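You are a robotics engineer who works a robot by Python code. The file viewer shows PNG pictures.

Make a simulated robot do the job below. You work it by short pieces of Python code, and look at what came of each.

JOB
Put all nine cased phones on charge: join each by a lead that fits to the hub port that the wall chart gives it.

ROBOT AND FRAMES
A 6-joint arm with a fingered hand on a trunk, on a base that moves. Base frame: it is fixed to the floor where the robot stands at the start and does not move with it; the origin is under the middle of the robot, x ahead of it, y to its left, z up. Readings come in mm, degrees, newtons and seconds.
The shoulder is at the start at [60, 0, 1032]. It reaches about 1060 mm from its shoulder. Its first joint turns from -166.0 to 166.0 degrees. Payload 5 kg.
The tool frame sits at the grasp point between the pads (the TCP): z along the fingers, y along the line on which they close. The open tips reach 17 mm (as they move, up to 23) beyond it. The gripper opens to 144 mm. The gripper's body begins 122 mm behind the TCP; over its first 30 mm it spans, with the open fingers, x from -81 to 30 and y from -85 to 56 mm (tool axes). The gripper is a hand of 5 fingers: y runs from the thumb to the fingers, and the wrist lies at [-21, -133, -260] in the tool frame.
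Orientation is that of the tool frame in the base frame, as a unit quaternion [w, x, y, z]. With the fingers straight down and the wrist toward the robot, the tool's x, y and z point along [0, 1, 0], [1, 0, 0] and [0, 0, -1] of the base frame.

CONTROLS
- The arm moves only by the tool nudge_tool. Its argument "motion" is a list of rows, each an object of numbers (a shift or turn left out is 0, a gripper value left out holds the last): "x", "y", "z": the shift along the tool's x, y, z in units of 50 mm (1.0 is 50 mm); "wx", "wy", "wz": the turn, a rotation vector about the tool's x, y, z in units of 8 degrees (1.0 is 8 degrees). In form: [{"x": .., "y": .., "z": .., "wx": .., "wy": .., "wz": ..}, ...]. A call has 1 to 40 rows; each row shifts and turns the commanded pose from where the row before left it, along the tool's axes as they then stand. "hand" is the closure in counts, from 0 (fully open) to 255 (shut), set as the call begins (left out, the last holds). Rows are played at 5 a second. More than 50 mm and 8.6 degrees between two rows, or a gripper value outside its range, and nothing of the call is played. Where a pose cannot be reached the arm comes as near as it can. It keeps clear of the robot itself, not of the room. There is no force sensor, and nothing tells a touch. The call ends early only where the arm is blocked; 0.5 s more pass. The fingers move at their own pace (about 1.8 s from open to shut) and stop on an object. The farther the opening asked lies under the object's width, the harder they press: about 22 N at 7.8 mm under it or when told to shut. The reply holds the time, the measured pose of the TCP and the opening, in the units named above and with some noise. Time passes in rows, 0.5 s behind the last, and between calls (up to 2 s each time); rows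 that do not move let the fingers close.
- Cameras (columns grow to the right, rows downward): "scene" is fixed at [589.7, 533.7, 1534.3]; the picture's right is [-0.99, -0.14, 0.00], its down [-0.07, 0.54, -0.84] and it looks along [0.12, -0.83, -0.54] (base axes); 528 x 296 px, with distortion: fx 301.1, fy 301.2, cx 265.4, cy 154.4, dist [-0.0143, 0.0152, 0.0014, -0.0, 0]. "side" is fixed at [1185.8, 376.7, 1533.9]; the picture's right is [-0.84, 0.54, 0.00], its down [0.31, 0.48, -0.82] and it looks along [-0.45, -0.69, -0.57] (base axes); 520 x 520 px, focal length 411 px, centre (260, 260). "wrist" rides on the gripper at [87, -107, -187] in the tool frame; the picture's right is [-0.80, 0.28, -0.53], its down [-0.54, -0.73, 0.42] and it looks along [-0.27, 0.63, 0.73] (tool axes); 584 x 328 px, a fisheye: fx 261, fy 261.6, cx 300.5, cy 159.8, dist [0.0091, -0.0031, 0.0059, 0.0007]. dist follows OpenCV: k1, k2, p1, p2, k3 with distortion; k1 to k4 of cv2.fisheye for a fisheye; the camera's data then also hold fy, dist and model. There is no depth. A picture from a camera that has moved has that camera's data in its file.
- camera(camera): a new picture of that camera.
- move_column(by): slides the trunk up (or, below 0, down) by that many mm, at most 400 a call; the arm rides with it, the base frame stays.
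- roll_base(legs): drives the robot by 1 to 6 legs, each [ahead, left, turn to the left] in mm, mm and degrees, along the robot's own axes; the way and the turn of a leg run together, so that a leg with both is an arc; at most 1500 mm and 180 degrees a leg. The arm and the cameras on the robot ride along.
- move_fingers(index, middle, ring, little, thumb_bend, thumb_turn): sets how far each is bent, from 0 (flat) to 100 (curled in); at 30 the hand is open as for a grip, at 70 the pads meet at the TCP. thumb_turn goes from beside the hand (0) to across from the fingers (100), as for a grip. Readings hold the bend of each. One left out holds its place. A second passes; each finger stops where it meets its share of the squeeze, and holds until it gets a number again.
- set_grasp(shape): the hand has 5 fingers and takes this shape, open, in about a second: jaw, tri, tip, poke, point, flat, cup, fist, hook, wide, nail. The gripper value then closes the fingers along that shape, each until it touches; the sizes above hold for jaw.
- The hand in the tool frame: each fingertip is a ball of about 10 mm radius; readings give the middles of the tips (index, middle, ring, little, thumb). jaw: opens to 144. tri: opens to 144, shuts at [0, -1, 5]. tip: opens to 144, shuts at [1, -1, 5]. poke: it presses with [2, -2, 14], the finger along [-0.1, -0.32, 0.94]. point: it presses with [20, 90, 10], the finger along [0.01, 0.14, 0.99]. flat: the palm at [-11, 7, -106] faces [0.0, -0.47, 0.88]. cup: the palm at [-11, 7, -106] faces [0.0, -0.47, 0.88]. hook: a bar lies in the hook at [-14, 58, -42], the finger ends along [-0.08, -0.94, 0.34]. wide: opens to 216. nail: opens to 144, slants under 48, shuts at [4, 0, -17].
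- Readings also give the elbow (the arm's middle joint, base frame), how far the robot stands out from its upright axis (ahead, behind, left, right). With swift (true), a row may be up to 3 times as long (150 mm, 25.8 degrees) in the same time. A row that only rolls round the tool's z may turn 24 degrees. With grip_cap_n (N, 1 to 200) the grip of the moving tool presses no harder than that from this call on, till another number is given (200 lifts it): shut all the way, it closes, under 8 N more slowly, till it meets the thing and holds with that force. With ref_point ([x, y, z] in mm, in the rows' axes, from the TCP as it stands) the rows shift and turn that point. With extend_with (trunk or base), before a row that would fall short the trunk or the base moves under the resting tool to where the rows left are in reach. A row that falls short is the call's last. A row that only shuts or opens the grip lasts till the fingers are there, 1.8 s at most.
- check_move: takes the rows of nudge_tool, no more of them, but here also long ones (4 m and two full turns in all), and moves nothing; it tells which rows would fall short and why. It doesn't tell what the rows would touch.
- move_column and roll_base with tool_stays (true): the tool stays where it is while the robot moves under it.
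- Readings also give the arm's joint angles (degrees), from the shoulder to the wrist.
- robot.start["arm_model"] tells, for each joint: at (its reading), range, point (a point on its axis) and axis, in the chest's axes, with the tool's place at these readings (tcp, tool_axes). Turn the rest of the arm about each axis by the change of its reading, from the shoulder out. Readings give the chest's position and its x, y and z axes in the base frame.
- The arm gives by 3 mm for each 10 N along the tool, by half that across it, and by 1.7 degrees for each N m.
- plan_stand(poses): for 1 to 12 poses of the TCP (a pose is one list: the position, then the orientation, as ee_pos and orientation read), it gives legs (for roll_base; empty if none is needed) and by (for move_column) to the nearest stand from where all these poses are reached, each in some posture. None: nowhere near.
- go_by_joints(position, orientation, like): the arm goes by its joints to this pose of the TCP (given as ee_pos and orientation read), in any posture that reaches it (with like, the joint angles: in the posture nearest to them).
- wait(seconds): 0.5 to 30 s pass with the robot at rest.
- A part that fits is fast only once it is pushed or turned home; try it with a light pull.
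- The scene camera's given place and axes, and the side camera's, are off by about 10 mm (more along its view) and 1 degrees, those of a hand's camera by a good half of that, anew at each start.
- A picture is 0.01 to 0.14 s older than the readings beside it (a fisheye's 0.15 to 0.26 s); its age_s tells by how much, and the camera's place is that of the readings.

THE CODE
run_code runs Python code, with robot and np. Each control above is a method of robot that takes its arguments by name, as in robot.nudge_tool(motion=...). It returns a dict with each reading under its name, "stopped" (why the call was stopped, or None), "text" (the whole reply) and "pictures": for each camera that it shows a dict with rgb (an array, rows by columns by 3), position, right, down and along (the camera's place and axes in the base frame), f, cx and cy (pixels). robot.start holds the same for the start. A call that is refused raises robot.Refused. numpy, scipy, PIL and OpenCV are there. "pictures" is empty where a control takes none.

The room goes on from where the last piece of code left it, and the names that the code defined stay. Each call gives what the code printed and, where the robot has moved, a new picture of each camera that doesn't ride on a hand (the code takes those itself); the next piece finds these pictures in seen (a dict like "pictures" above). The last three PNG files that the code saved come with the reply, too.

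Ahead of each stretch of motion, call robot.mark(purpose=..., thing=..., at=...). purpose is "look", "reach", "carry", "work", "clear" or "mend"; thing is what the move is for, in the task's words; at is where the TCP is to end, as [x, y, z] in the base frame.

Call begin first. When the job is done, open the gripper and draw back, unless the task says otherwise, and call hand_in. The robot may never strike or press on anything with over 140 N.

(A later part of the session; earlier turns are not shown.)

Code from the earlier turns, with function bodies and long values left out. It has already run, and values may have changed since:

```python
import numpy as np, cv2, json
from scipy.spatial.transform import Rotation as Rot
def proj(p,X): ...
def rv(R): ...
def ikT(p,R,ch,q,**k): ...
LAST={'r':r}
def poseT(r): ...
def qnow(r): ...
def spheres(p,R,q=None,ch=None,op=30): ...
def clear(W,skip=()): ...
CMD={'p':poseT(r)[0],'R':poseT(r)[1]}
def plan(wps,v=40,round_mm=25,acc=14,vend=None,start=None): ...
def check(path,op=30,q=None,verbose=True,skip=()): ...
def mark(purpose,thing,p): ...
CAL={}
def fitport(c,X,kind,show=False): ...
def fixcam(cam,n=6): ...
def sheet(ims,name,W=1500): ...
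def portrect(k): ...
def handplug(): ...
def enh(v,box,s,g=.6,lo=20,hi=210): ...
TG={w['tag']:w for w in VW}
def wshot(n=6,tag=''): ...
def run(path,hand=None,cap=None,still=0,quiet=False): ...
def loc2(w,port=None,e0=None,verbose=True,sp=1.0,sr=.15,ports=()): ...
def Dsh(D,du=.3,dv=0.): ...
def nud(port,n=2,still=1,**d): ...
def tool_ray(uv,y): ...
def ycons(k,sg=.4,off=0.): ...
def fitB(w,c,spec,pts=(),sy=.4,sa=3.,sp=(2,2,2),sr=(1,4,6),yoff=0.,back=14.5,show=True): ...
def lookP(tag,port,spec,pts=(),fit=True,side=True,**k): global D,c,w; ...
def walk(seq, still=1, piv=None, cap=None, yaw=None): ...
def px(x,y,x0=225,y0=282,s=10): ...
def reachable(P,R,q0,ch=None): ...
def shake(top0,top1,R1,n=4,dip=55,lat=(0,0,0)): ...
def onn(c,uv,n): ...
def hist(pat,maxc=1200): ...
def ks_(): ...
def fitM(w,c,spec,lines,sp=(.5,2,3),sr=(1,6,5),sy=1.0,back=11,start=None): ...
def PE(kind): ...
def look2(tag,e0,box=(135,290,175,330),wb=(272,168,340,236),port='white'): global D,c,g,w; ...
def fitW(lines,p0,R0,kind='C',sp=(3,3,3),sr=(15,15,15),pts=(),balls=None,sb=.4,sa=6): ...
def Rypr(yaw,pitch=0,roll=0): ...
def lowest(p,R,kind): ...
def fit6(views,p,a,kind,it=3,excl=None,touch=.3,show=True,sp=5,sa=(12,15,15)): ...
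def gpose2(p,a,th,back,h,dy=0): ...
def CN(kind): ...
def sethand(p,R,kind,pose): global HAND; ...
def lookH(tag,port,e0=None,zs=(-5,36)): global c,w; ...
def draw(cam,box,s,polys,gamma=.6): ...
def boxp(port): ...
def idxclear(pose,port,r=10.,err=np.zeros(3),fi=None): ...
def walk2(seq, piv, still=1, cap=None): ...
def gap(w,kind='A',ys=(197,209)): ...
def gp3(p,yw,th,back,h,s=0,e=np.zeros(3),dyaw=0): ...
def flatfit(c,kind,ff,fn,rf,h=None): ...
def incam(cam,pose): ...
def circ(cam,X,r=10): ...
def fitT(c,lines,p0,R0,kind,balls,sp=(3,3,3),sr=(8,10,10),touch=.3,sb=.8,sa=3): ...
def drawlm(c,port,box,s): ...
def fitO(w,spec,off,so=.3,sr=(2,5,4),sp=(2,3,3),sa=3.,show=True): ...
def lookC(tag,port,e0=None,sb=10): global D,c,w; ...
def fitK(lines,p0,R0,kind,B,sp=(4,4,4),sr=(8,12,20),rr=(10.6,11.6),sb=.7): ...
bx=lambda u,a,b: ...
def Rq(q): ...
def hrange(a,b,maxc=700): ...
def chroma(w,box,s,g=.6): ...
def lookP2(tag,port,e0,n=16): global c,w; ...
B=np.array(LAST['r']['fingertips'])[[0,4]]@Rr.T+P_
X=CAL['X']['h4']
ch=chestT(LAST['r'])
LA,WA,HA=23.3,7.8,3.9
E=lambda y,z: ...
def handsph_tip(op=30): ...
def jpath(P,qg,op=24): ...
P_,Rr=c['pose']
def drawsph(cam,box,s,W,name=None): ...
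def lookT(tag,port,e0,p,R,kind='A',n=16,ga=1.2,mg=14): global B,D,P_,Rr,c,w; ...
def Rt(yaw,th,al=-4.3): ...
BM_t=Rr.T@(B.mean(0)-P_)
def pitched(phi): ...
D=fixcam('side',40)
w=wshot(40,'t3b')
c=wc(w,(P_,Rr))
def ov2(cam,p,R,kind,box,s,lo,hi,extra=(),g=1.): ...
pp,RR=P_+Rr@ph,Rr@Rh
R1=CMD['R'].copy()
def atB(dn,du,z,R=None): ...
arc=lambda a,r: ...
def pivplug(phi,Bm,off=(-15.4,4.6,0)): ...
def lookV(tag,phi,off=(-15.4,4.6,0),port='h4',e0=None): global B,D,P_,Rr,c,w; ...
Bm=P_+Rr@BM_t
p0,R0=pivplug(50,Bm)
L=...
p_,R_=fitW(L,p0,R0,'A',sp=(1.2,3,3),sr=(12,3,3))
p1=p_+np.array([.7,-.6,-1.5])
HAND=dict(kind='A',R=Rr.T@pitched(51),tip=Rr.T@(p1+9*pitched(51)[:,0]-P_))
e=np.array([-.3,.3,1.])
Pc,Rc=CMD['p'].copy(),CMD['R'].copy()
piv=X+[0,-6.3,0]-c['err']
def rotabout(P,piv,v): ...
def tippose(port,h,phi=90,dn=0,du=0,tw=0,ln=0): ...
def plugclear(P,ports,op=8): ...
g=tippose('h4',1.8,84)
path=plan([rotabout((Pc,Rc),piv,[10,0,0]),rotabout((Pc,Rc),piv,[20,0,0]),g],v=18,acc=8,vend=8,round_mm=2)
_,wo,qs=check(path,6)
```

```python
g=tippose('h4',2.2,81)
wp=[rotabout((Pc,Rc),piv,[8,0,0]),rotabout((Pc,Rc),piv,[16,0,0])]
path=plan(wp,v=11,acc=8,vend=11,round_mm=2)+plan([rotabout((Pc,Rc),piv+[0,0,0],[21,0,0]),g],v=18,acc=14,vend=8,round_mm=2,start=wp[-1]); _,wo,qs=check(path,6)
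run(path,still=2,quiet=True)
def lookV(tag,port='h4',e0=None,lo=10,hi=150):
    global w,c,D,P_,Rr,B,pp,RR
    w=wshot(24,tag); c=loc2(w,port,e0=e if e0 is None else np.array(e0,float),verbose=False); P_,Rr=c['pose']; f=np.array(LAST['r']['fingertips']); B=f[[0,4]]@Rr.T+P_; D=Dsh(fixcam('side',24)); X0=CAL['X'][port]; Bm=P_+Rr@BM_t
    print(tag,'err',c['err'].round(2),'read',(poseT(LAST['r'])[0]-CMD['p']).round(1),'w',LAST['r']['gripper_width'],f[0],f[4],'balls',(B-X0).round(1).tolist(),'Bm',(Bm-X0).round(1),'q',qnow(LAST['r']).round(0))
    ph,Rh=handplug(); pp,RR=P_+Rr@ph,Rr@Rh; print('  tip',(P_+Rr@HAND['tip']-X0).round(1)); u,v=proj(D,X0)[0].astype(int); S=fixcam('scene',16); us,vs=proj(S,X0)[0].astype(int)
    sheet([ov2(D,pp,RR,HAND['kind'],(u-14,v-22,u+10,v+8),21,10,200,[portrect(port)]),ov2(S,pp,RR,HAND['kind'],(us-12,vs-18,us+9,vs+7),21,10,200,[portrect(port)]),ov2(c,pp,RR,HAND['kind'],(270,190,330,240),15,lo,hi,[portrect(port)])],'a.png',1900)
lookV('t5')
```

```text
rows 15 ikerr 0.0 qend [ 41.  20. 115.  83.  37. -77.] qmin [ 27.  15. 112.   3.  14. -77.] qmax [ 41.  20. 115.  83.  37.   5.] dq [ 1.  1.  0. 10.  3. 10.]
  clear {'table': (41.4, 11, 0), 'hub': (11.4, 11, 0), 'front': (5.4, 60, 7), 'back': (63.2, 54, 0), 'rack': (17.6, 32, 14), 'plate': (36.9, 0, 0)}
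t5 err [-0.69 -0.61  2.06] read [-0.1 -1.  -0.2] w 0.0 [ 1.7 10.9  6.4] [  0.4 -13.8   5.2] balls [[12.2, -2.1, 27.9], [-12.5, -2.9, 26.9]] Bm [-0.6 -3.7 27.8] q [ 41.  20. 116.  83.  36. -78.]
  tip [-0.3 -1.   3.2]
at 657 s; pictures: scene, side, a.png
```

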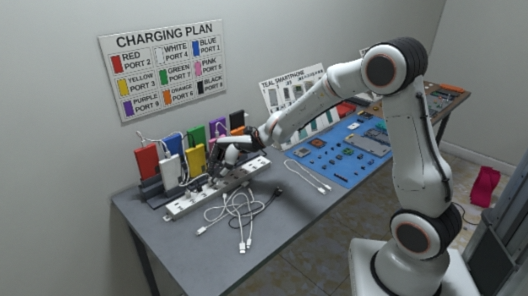

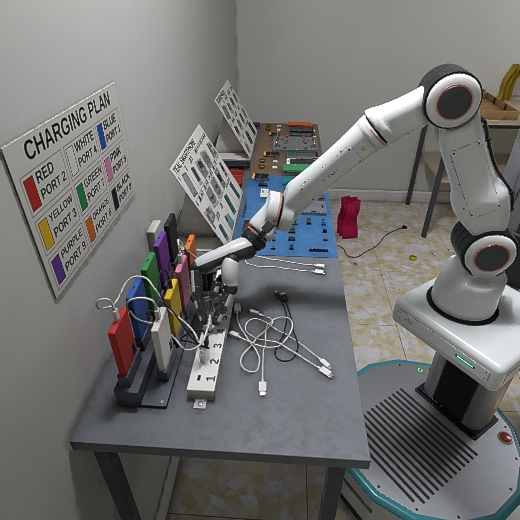

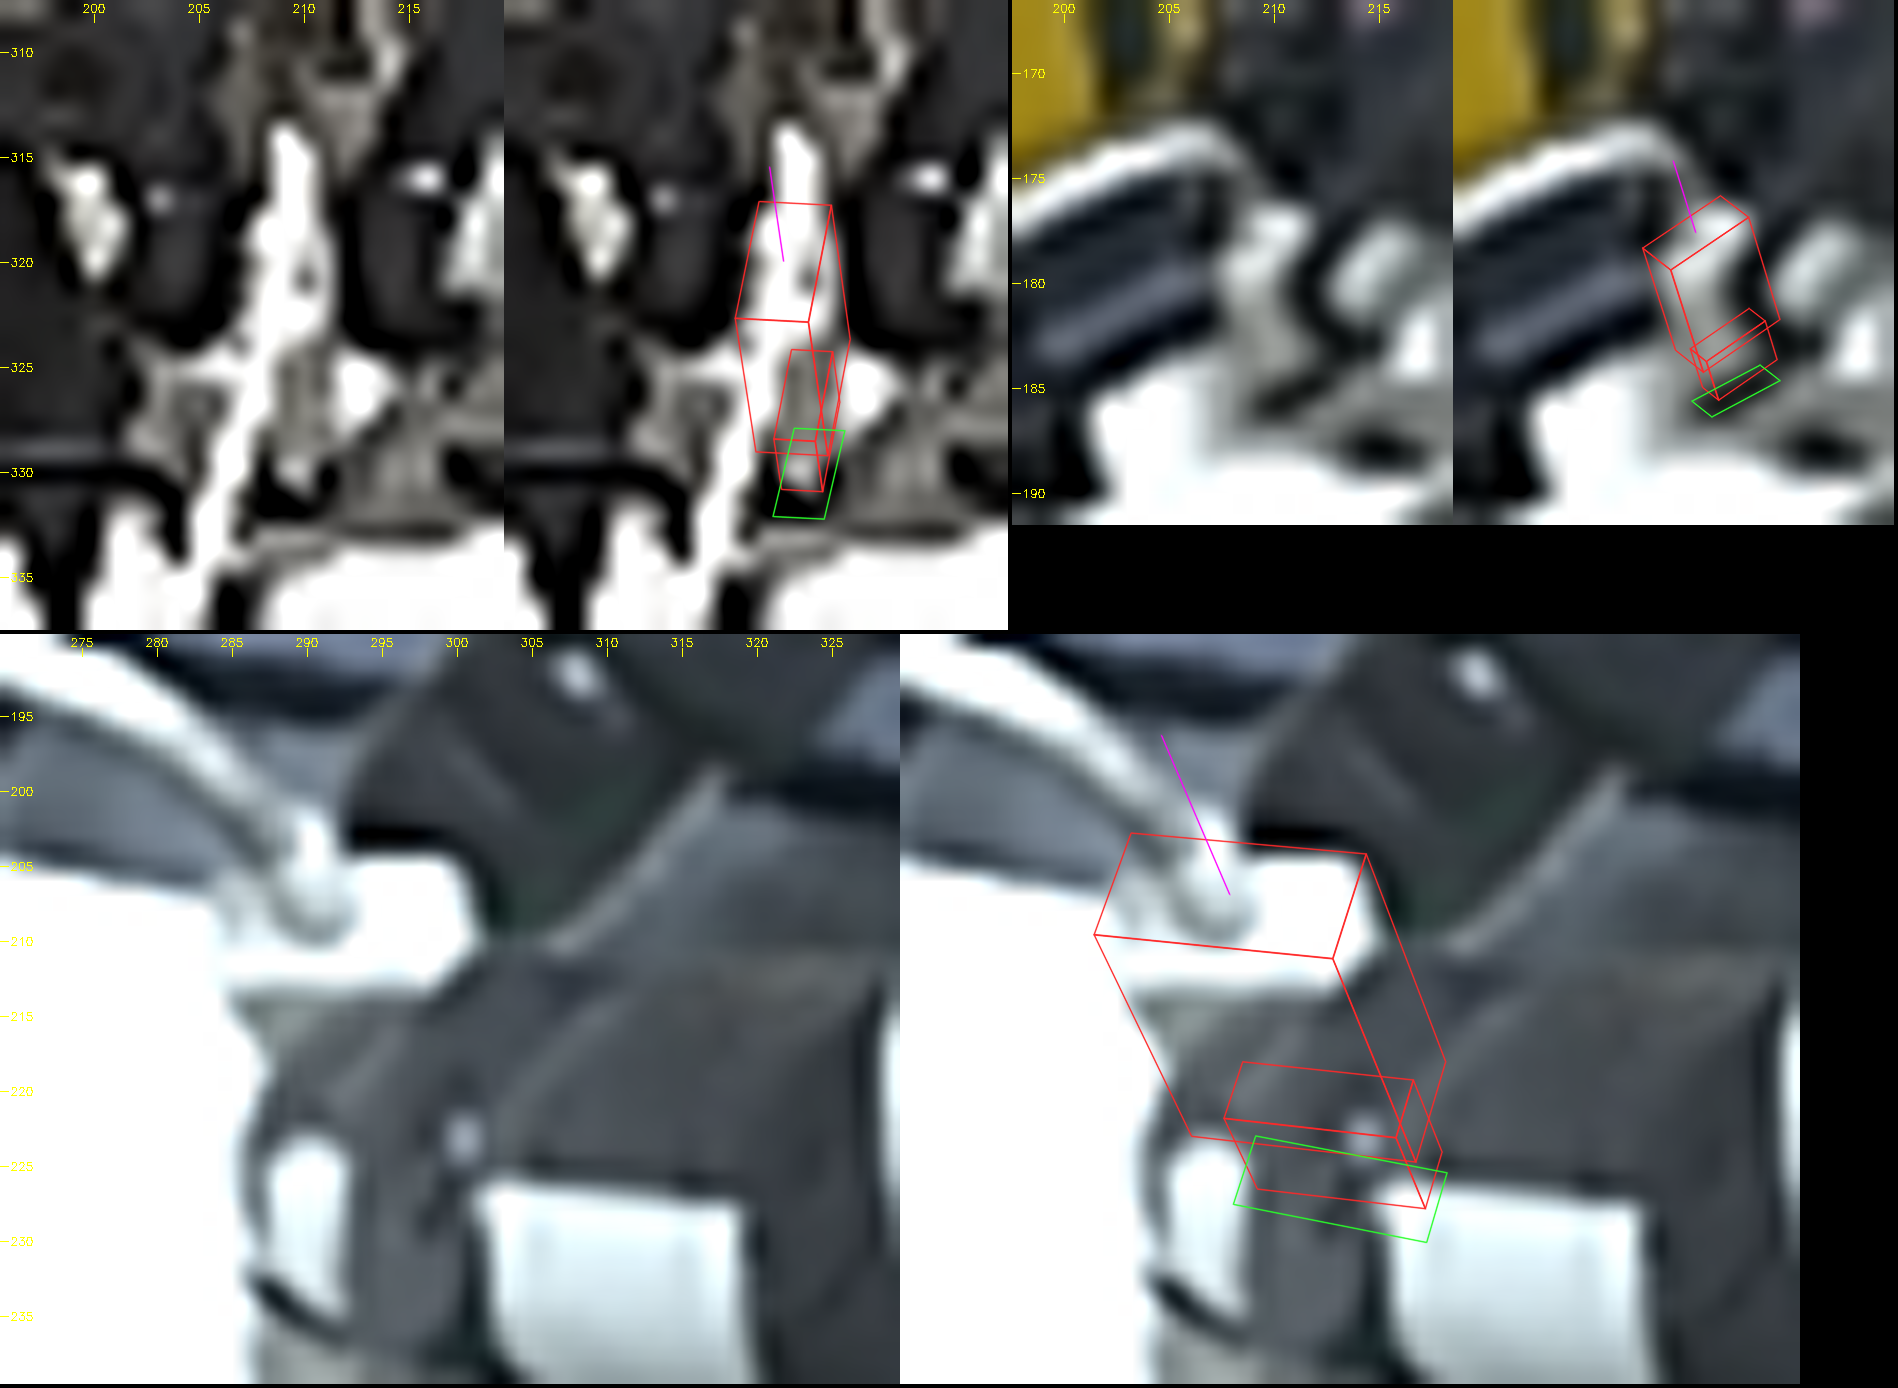

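```python
S=fixcam('scene',40); D=Dsh(fixcam('side',40))
sheet([ov2(c,pp,RR,'A',(276,194,310,226),27,20,235,[portrect('h4')]),ov2(S,pp,RR,'A',(202,171,218,190),28,10,235,[portrect('h4')]),ov2(D,pp,RR,'A',(203,311,216,335),24,10,235,[portrect('h4')])],'a.png',1900)
for k in('h1','h6','h7'): f=fitport(S,CAL['X'][k],'hub'); print(k,(f['uv']-proj(S,CAL['X'][k])).round(2) if f else None)
```

```text
h1 [[-0.07  0.02]]
h6 [[0.01 0.02]]
h7 [[-0.42 -0.38]]
at 657 s; pictures: a.png
```

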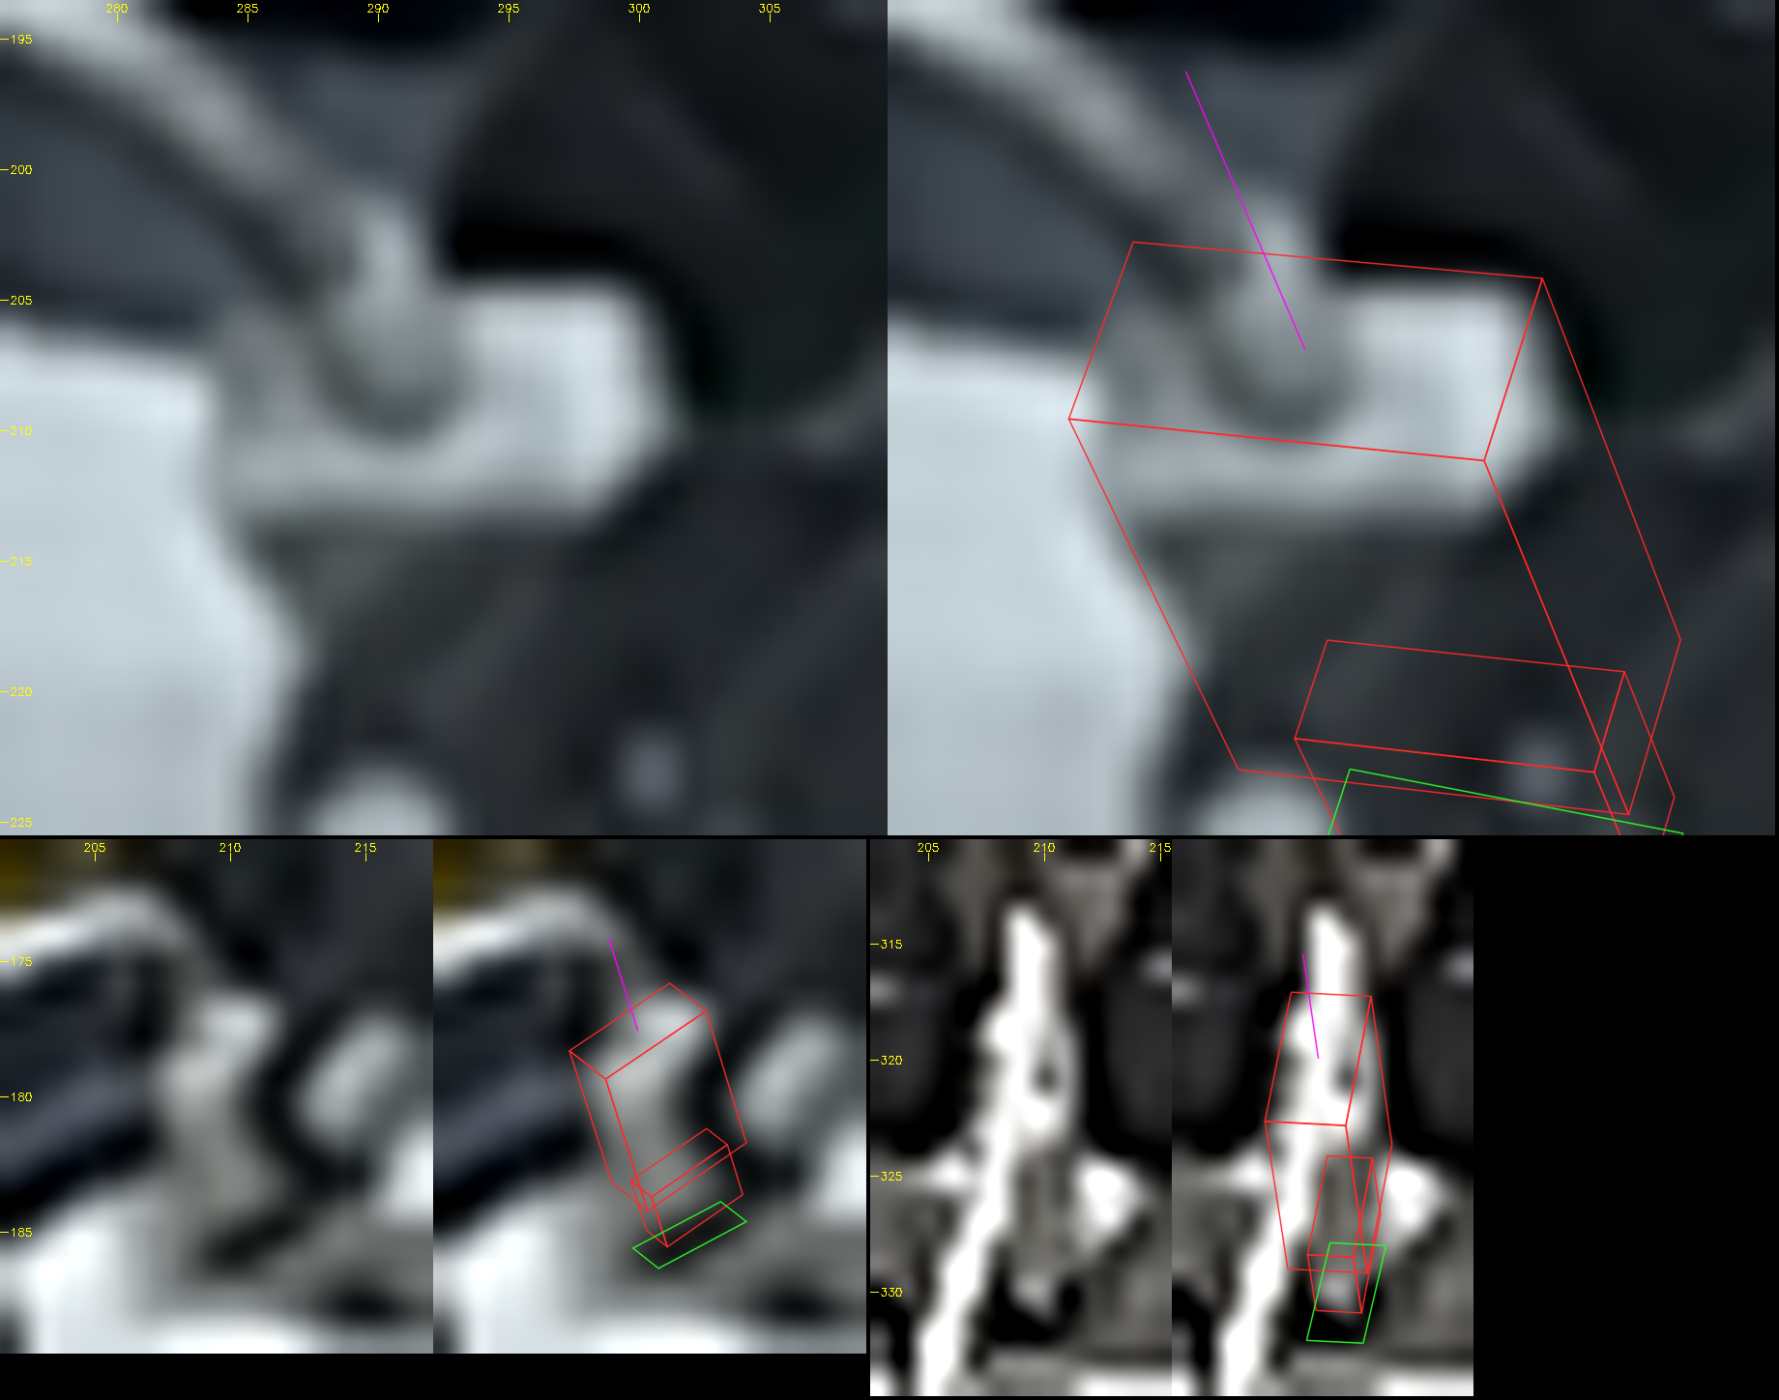

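```python
Y=lambda x,z:((x,-WA,z),(x,WA,z))
L=[(c,*Y(-LA+.4,-HA+.4),(294,204.4),.4),(c,*Y(-LA+.4,-HA+.4),(299,204.4),.4),(c,*Y(-LA+1.2,HA),(286,213),.4),(c,*Y(-LA+1.2,HA),(297,213.3),.4),
   (c,(-LA+.4,-WA+.3,-HA),(-LA+.4,-WA+.3,HA),(283.7,208),.5),(c,*E(WA-.3,-HA+.4),(300.5,206),.5),(c,*E(WA-.3,-HA+.4),(301.6,209.6),.6),(c,*E(-WA+.3,HA-.4),(284.3,213.5),.4),(c,*E(-WA+.3,HA-.4),(287,218),.4),
   (D,(0,-6,0),(9,-6,0),(209.55,329.8),.25),(D,(9,-6,-2),(9,-6,2),(209.55,330.6),.4),(D,*Y(-LA+.5,HA-.3),(211.2,321),.3),(D,(-LA,-WA+.3,-3),(-LA,-WA+.3,3),(210,323.2),.5),
   (S,*E(-WA+.4,-HA+.4),(207.2,179),.3),(S,*E(-WA+.4,-HA+.4),(207.6,182.5),.4),(S,*Y(-LA+.8,HA),(209,179.8),.4),(S,*Y(-LA+.8,HA),(211,178.2),.4),(S,*Y(9,2.2),(210.5,184.7),.4)]
p_,R_=fitW(L,pp,RR,'A',sp=(1.5,2,2),sr=(8,4,6))
print('rot vs upright',np.degrees(rv(R_@pitched(90).T)).round(1),'Bm in plug',((P_+Rr@BM_t-p_)@R_).round(1),'tip',(p_+9*R_[:,0]-X).round(1),'corners',(np.array([[9,-6,0],[9,6,0]])@R_.T+p_-X).round(1).tolist())
sheet([ov2(c,p_,R_,'A',(276,194,310,226),27,20,235,[portrect('h4')]),ov2(S,p_,R_,'A',(202,171,218,190),28,10,235,[portrect('h4')]),ov2(D,p_,R_,'A',(203,311,216,335),24,10,235,[portrect('h4')])],'a.png',1900)
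```

```text
v [ 0.7 -0.3  0.1 -0.8 -4.1  8.4] sd [0.4 0.6 0.6 1.9 1.1 2.4] res [-1.8 -1.3  0.6  2.1  0.1 -0.5  0.7 -0.5 -0.2 -0.6 -0.2  0.3  1.1 -0.1  1.2  0.6  0.8 -0.8]
rot vs upright [-9.9 -5.   8. ] Bm in plug [-14.7   6.3   0.4] tip [ 1.3 -1.4  3.4] corners [[0.6, 4.5, 2.3], [2.0, -7.2, 4.5]]
at 657 s; pictures: a.png
```

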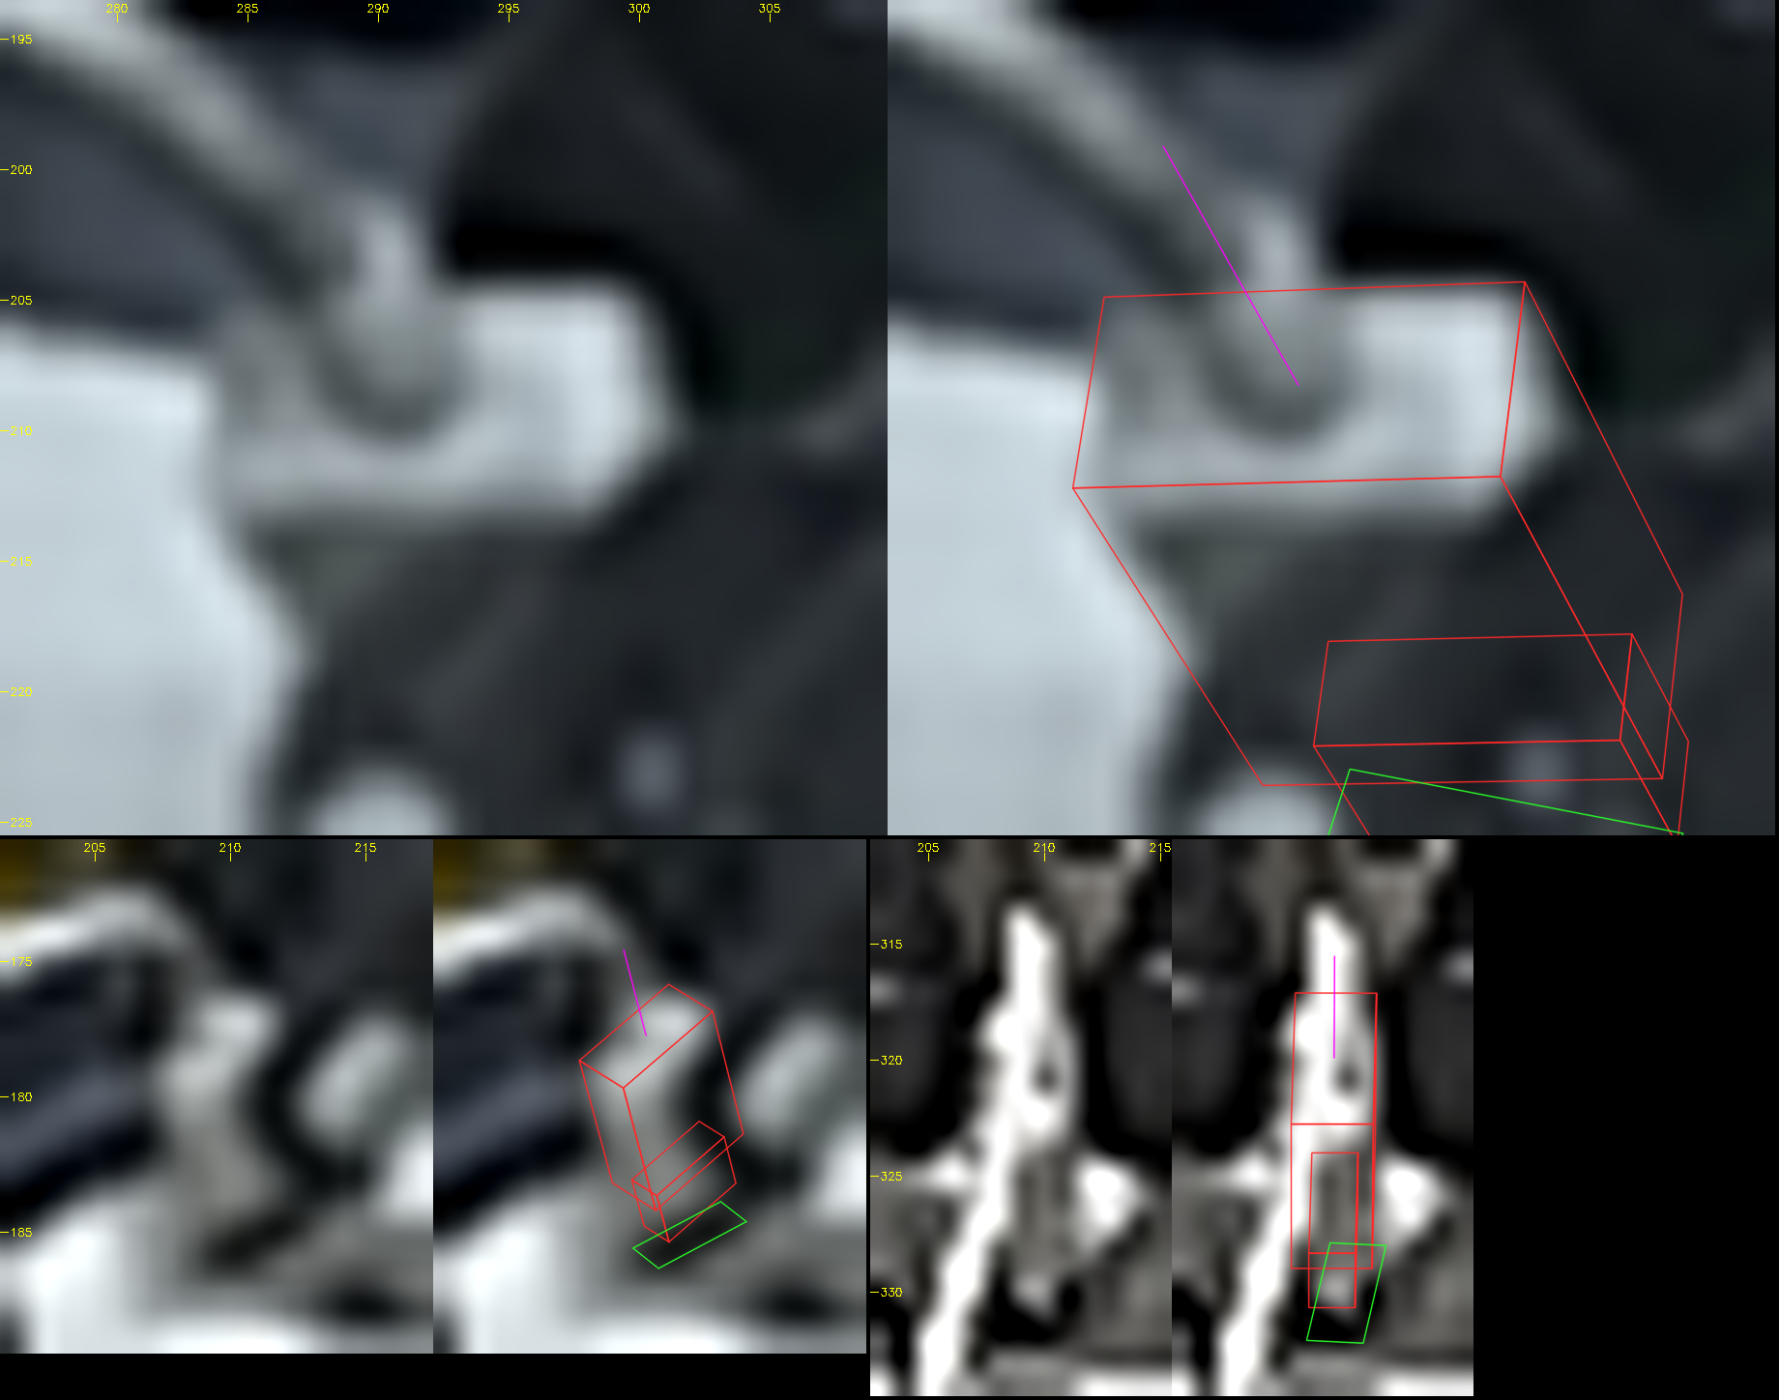

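```python
Rf=Rot.from_rotvec(np.radians([0,.7,-1.])).as_matrix()@R_
HAND=dict(kind='A',R=Rr.T@Rf,tip=Rr.T@(p_+9*R_[:,0]+[-.15,0,0]-P_)); e=np.array([-.6,-.4,1.6])
g0=tippose('h4',1.6,82,du=-.4); g1=tippose('h4',-.8,82,du=0); g2=tippose('h4',-3,84,du=.2)
path=plan([g0],v=20,acc=10,vend=12)+[g0,tippose('h4',.3,82,du=-.2),g1,g2]; _,wo,qs=check(path,6); print(plugclear(tippose('h4',-9,84),['h3','h5']))
assert wo['front'][0]>1.5 and wo['rack'][0]>4
mark('work','white phone\'s hub plug into port 4',tippose('h4',-9,84)[0]); run(path,still=1,quiet=True)
lookV('t6',hi=235)
```

```text
rows 8 ikerr 0.0 qend [ 40.  20. 118.  89.  33. -73.] qmin [ 39.  19. 116.  84.  30. -76.] qmax [ 41.  20. 118.  89.  36. -70.] dq [1. 1. 1. 1. 3. 2.]
  clear {'table': (38.7, 0, 7), 'hub': (8.7, 0, 7), 'front': (6.5, 54, 0), 'back': (64.5, 54, 0), 'rack': (12.6, 21, 7), 'plate': (32.7, 0, 7)}
{'h3': (np.float64(28.0), 11), 'h5': (np.float64(6.9), 28)}
t6 err [-0.81 -0.91  3.72] read [-0.9 -1.4  2.1] w 0.0 [2.9 9.3 6.1] [ -0.2 -15.4   5. ] balls [[10.7, -3.2, 23.7], [-14.1, -2.2, 23.1]] Bm [-0.7 -4.1 23.4] q [ 40.  19. 118.  89.  33. -72.]
  tip [-0.1 -0.4 -0.9]
at 659 s; pictures: scene, side, a.png
```

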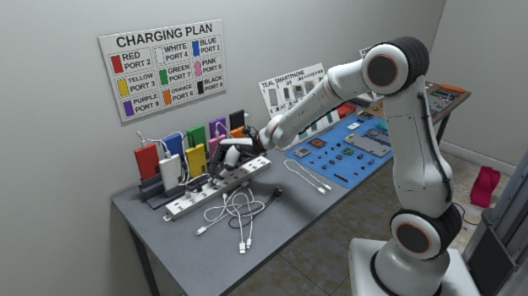

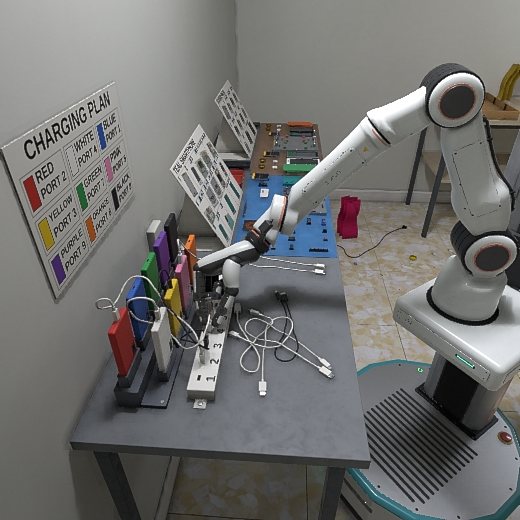

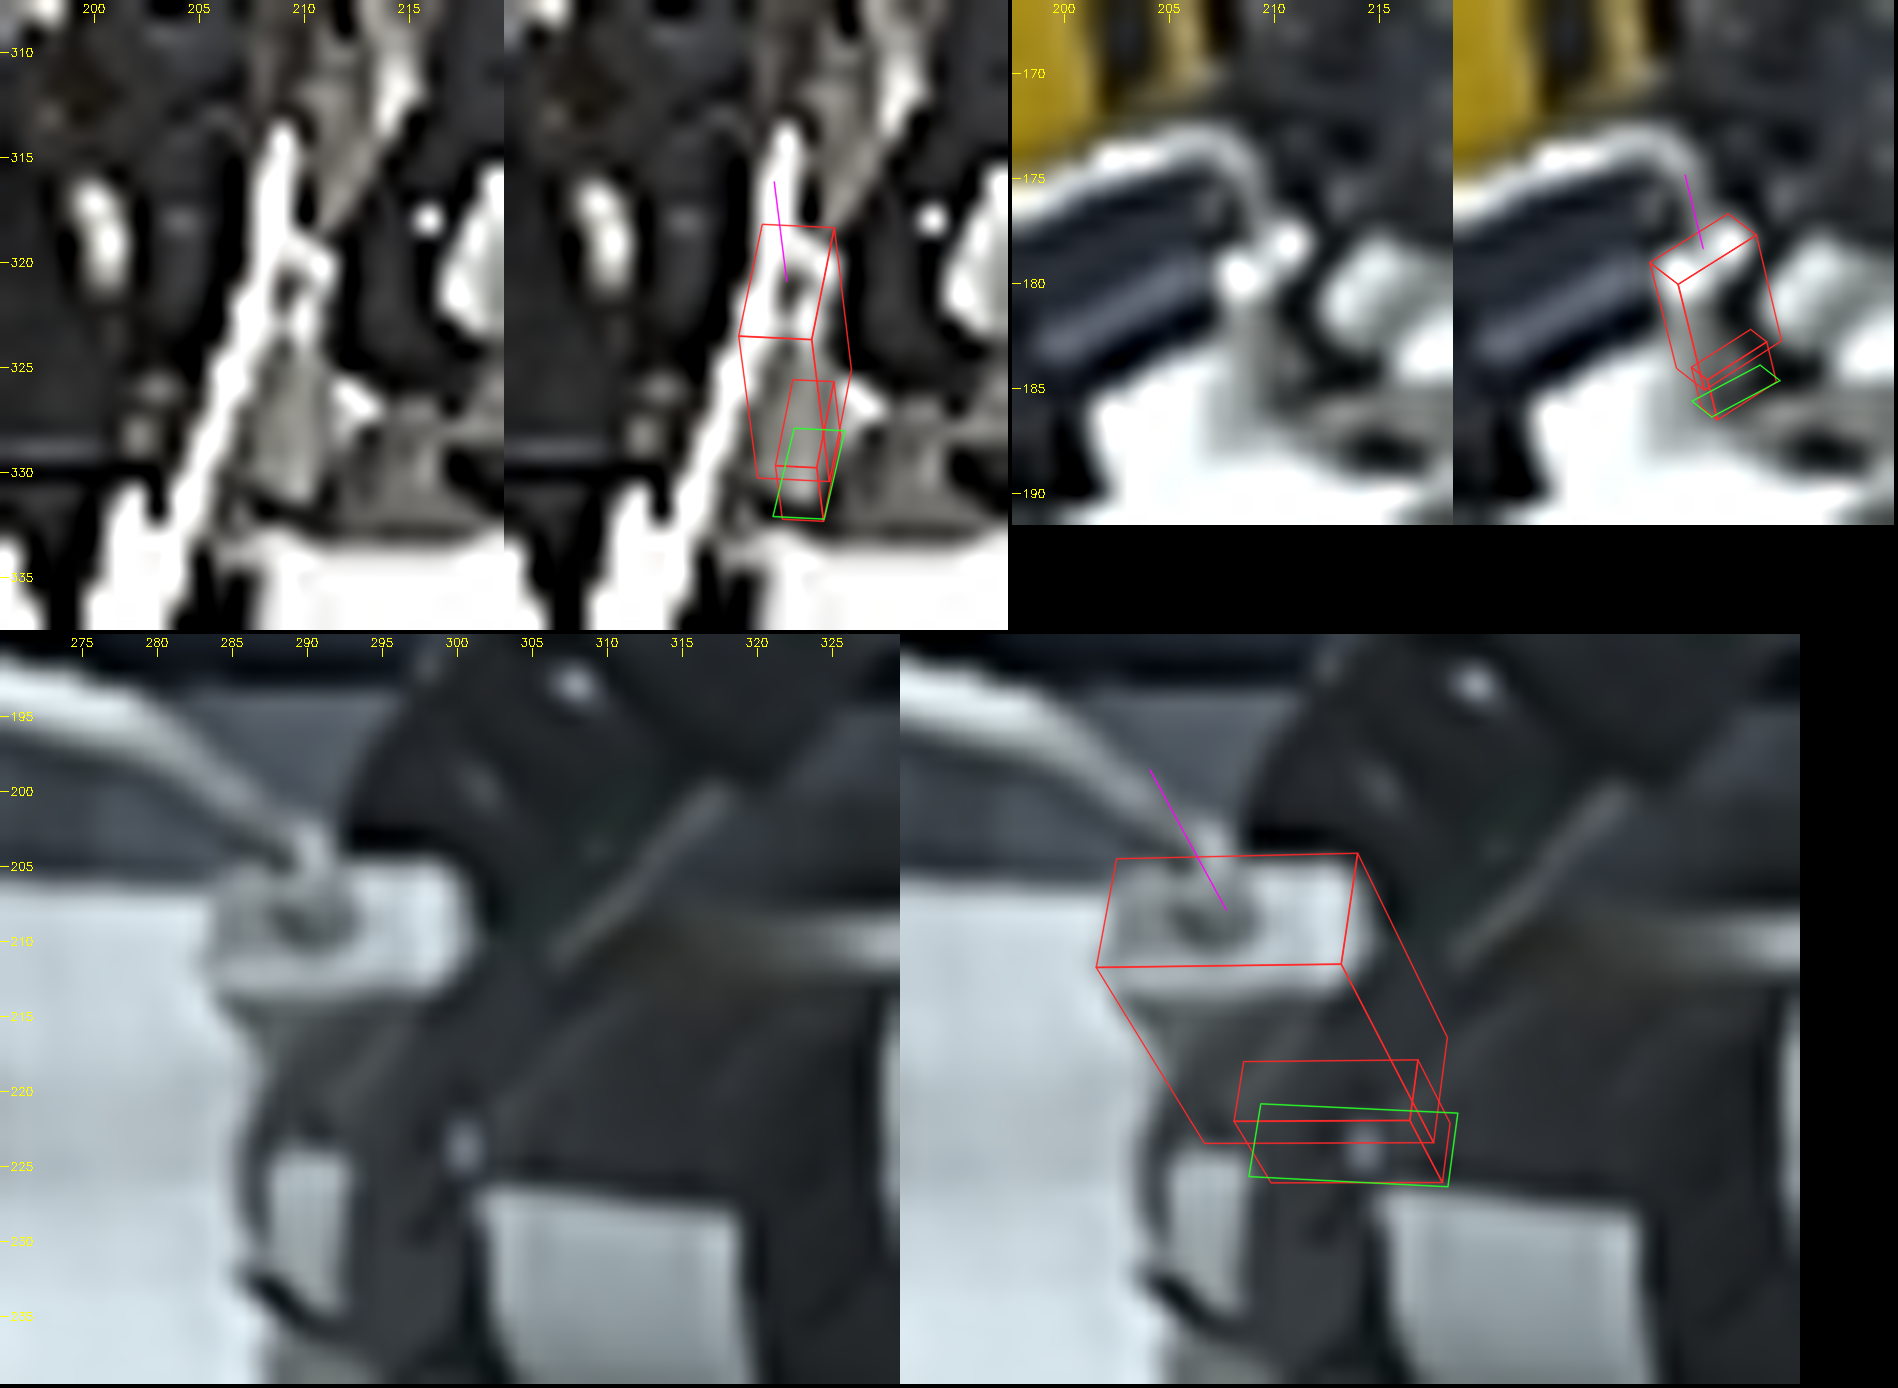

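```python
seq=[(-2.6,84,0,1.0,0),(-2.8,84,0,1.6,2),(-3.2,85,0,1.6,-2),(-3.8,86,0,1.0,1.5),(-4.4,86,0,.4,-1.5),(-4.8,86,0,0,0)]
path=[tippose('h4',h,ph_,dn=dn,du=du,tw=tw) for h,ph_,dn,du,tw in seq]; _,wo,qs=check(path,6)
run(path,still=1,quiet=True); lookV('t7',e0=[-.6,-.6,3.5],hi=235)
```

```text
rows 6 ikerr 0.0 qend [ 41.  21. 118.  90.  36. -75.] qmin [ 40.  19. 116.  86.  32. -75.] qmax [ 41.  21. 119.  94.  37. -72.] dq [2. 2. 2. 8. 5. 3.]
  clear {'table': (36.7, 0, 5), 'hub': (6.7, 0, 5), 'front': (6.7, 54, 1), 'back': (64.7, 54, 1), 'rack': (9.5, 21, 3), 'plate': (28.6, 32, 5)}
t7 err [-0.92 -0.56  4.75] read [-0.5 -0.8  3.1] w 0.3 [ 2.4 10.7  6.3] [ -0.2 -15.4   5. ] balls [[12.0, -4.3, 22.4], [-14.2, -2.8, 22.2]] Bm [-0.8 -4.8 22.5] q [ 41.  20. 118.  90.  36. -74.]
  tip [-0.2 -0.1 -1.6]
at 661 s; pictures: scene, side, a.png
```

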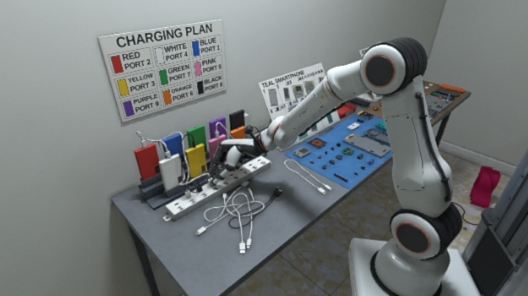

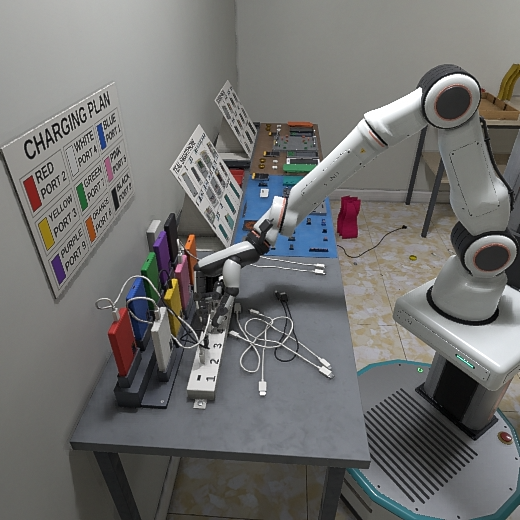

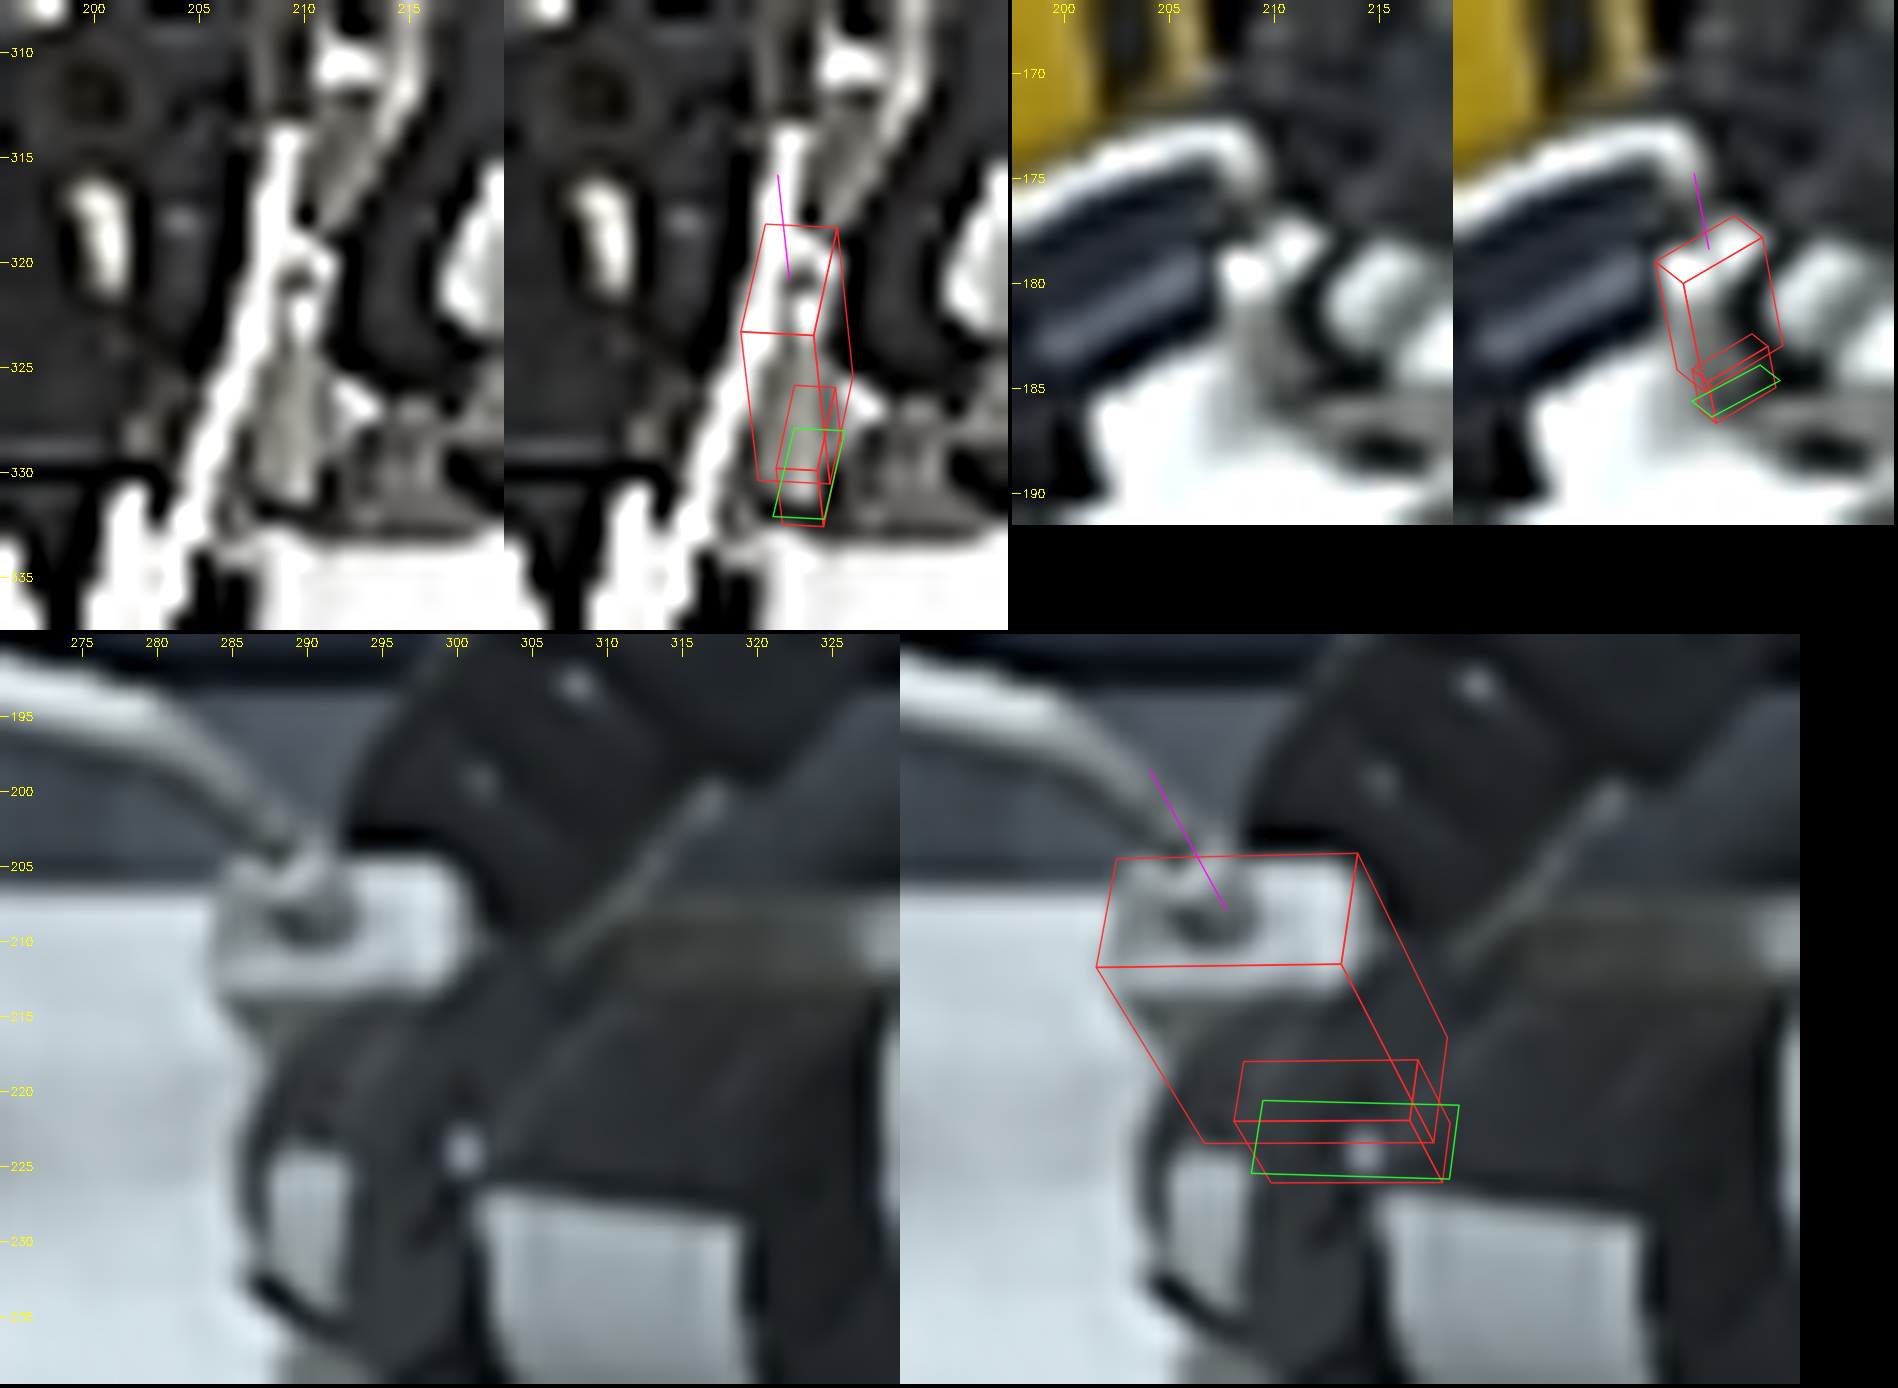

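```python
seq=[(-5.2,86,0,0,0),(-5.8,86,.3,0,3.5),(-6.4,86,.3,-.3,0),(-7,86,0,-.6,-3.5),(-7.5,86,0,-.8,0),(-8,86,.3,-.8,3.5),(-8.3,86,.2,-.8,0)]
path=[tippose('h4',h,ph_,dn=dn,du=du,tw=tw) for h,ph_,dn,du,tw in seq]; _,wo,qs=check(path,6); assert wo['front'][0]>1.5 and wo['rack'][0]>3
run(path,still=1,cap=12,quiet=True); lookV('t8',e0=[-.6,-.6,6],hi=235)
```

```text
rows 7 ikerr 0.0 qend [ 41.  21. 118.  91.  36. -76.] qmin [ 40.  19. 116.  84.  32. -77.] qmax [ 42.  22. 120.  98.  39. -74.] dq [1. 2. 2. 7. 3. 2.]
  clear {'table': (33.2, 0, 6), 'hub': (3.2, 0, 6), 'front': (4.0, 54, 1), 'back': (62.0, 54, 1), 'rack': (5.1, 21, 5), 'plate': (25.0, 32, 5)}
t8 err [-0.6  -0.55  6.36] read [-1.1 -1.1  3.4] w 0.1 [ 1.9 10.1  7. ] [  0.2 -14.5   5.4] balls [[11.9, -4.8, 19.6], [-12.8, -3.4, 20.3]] Bm [-0.3 -5.6 20.6] q [ 41.  21. 118.  90.  36. -75.]
  tip [ 0.2 -0.9 -3.5]
at 662 s; pictures: scene, side, a.png
```

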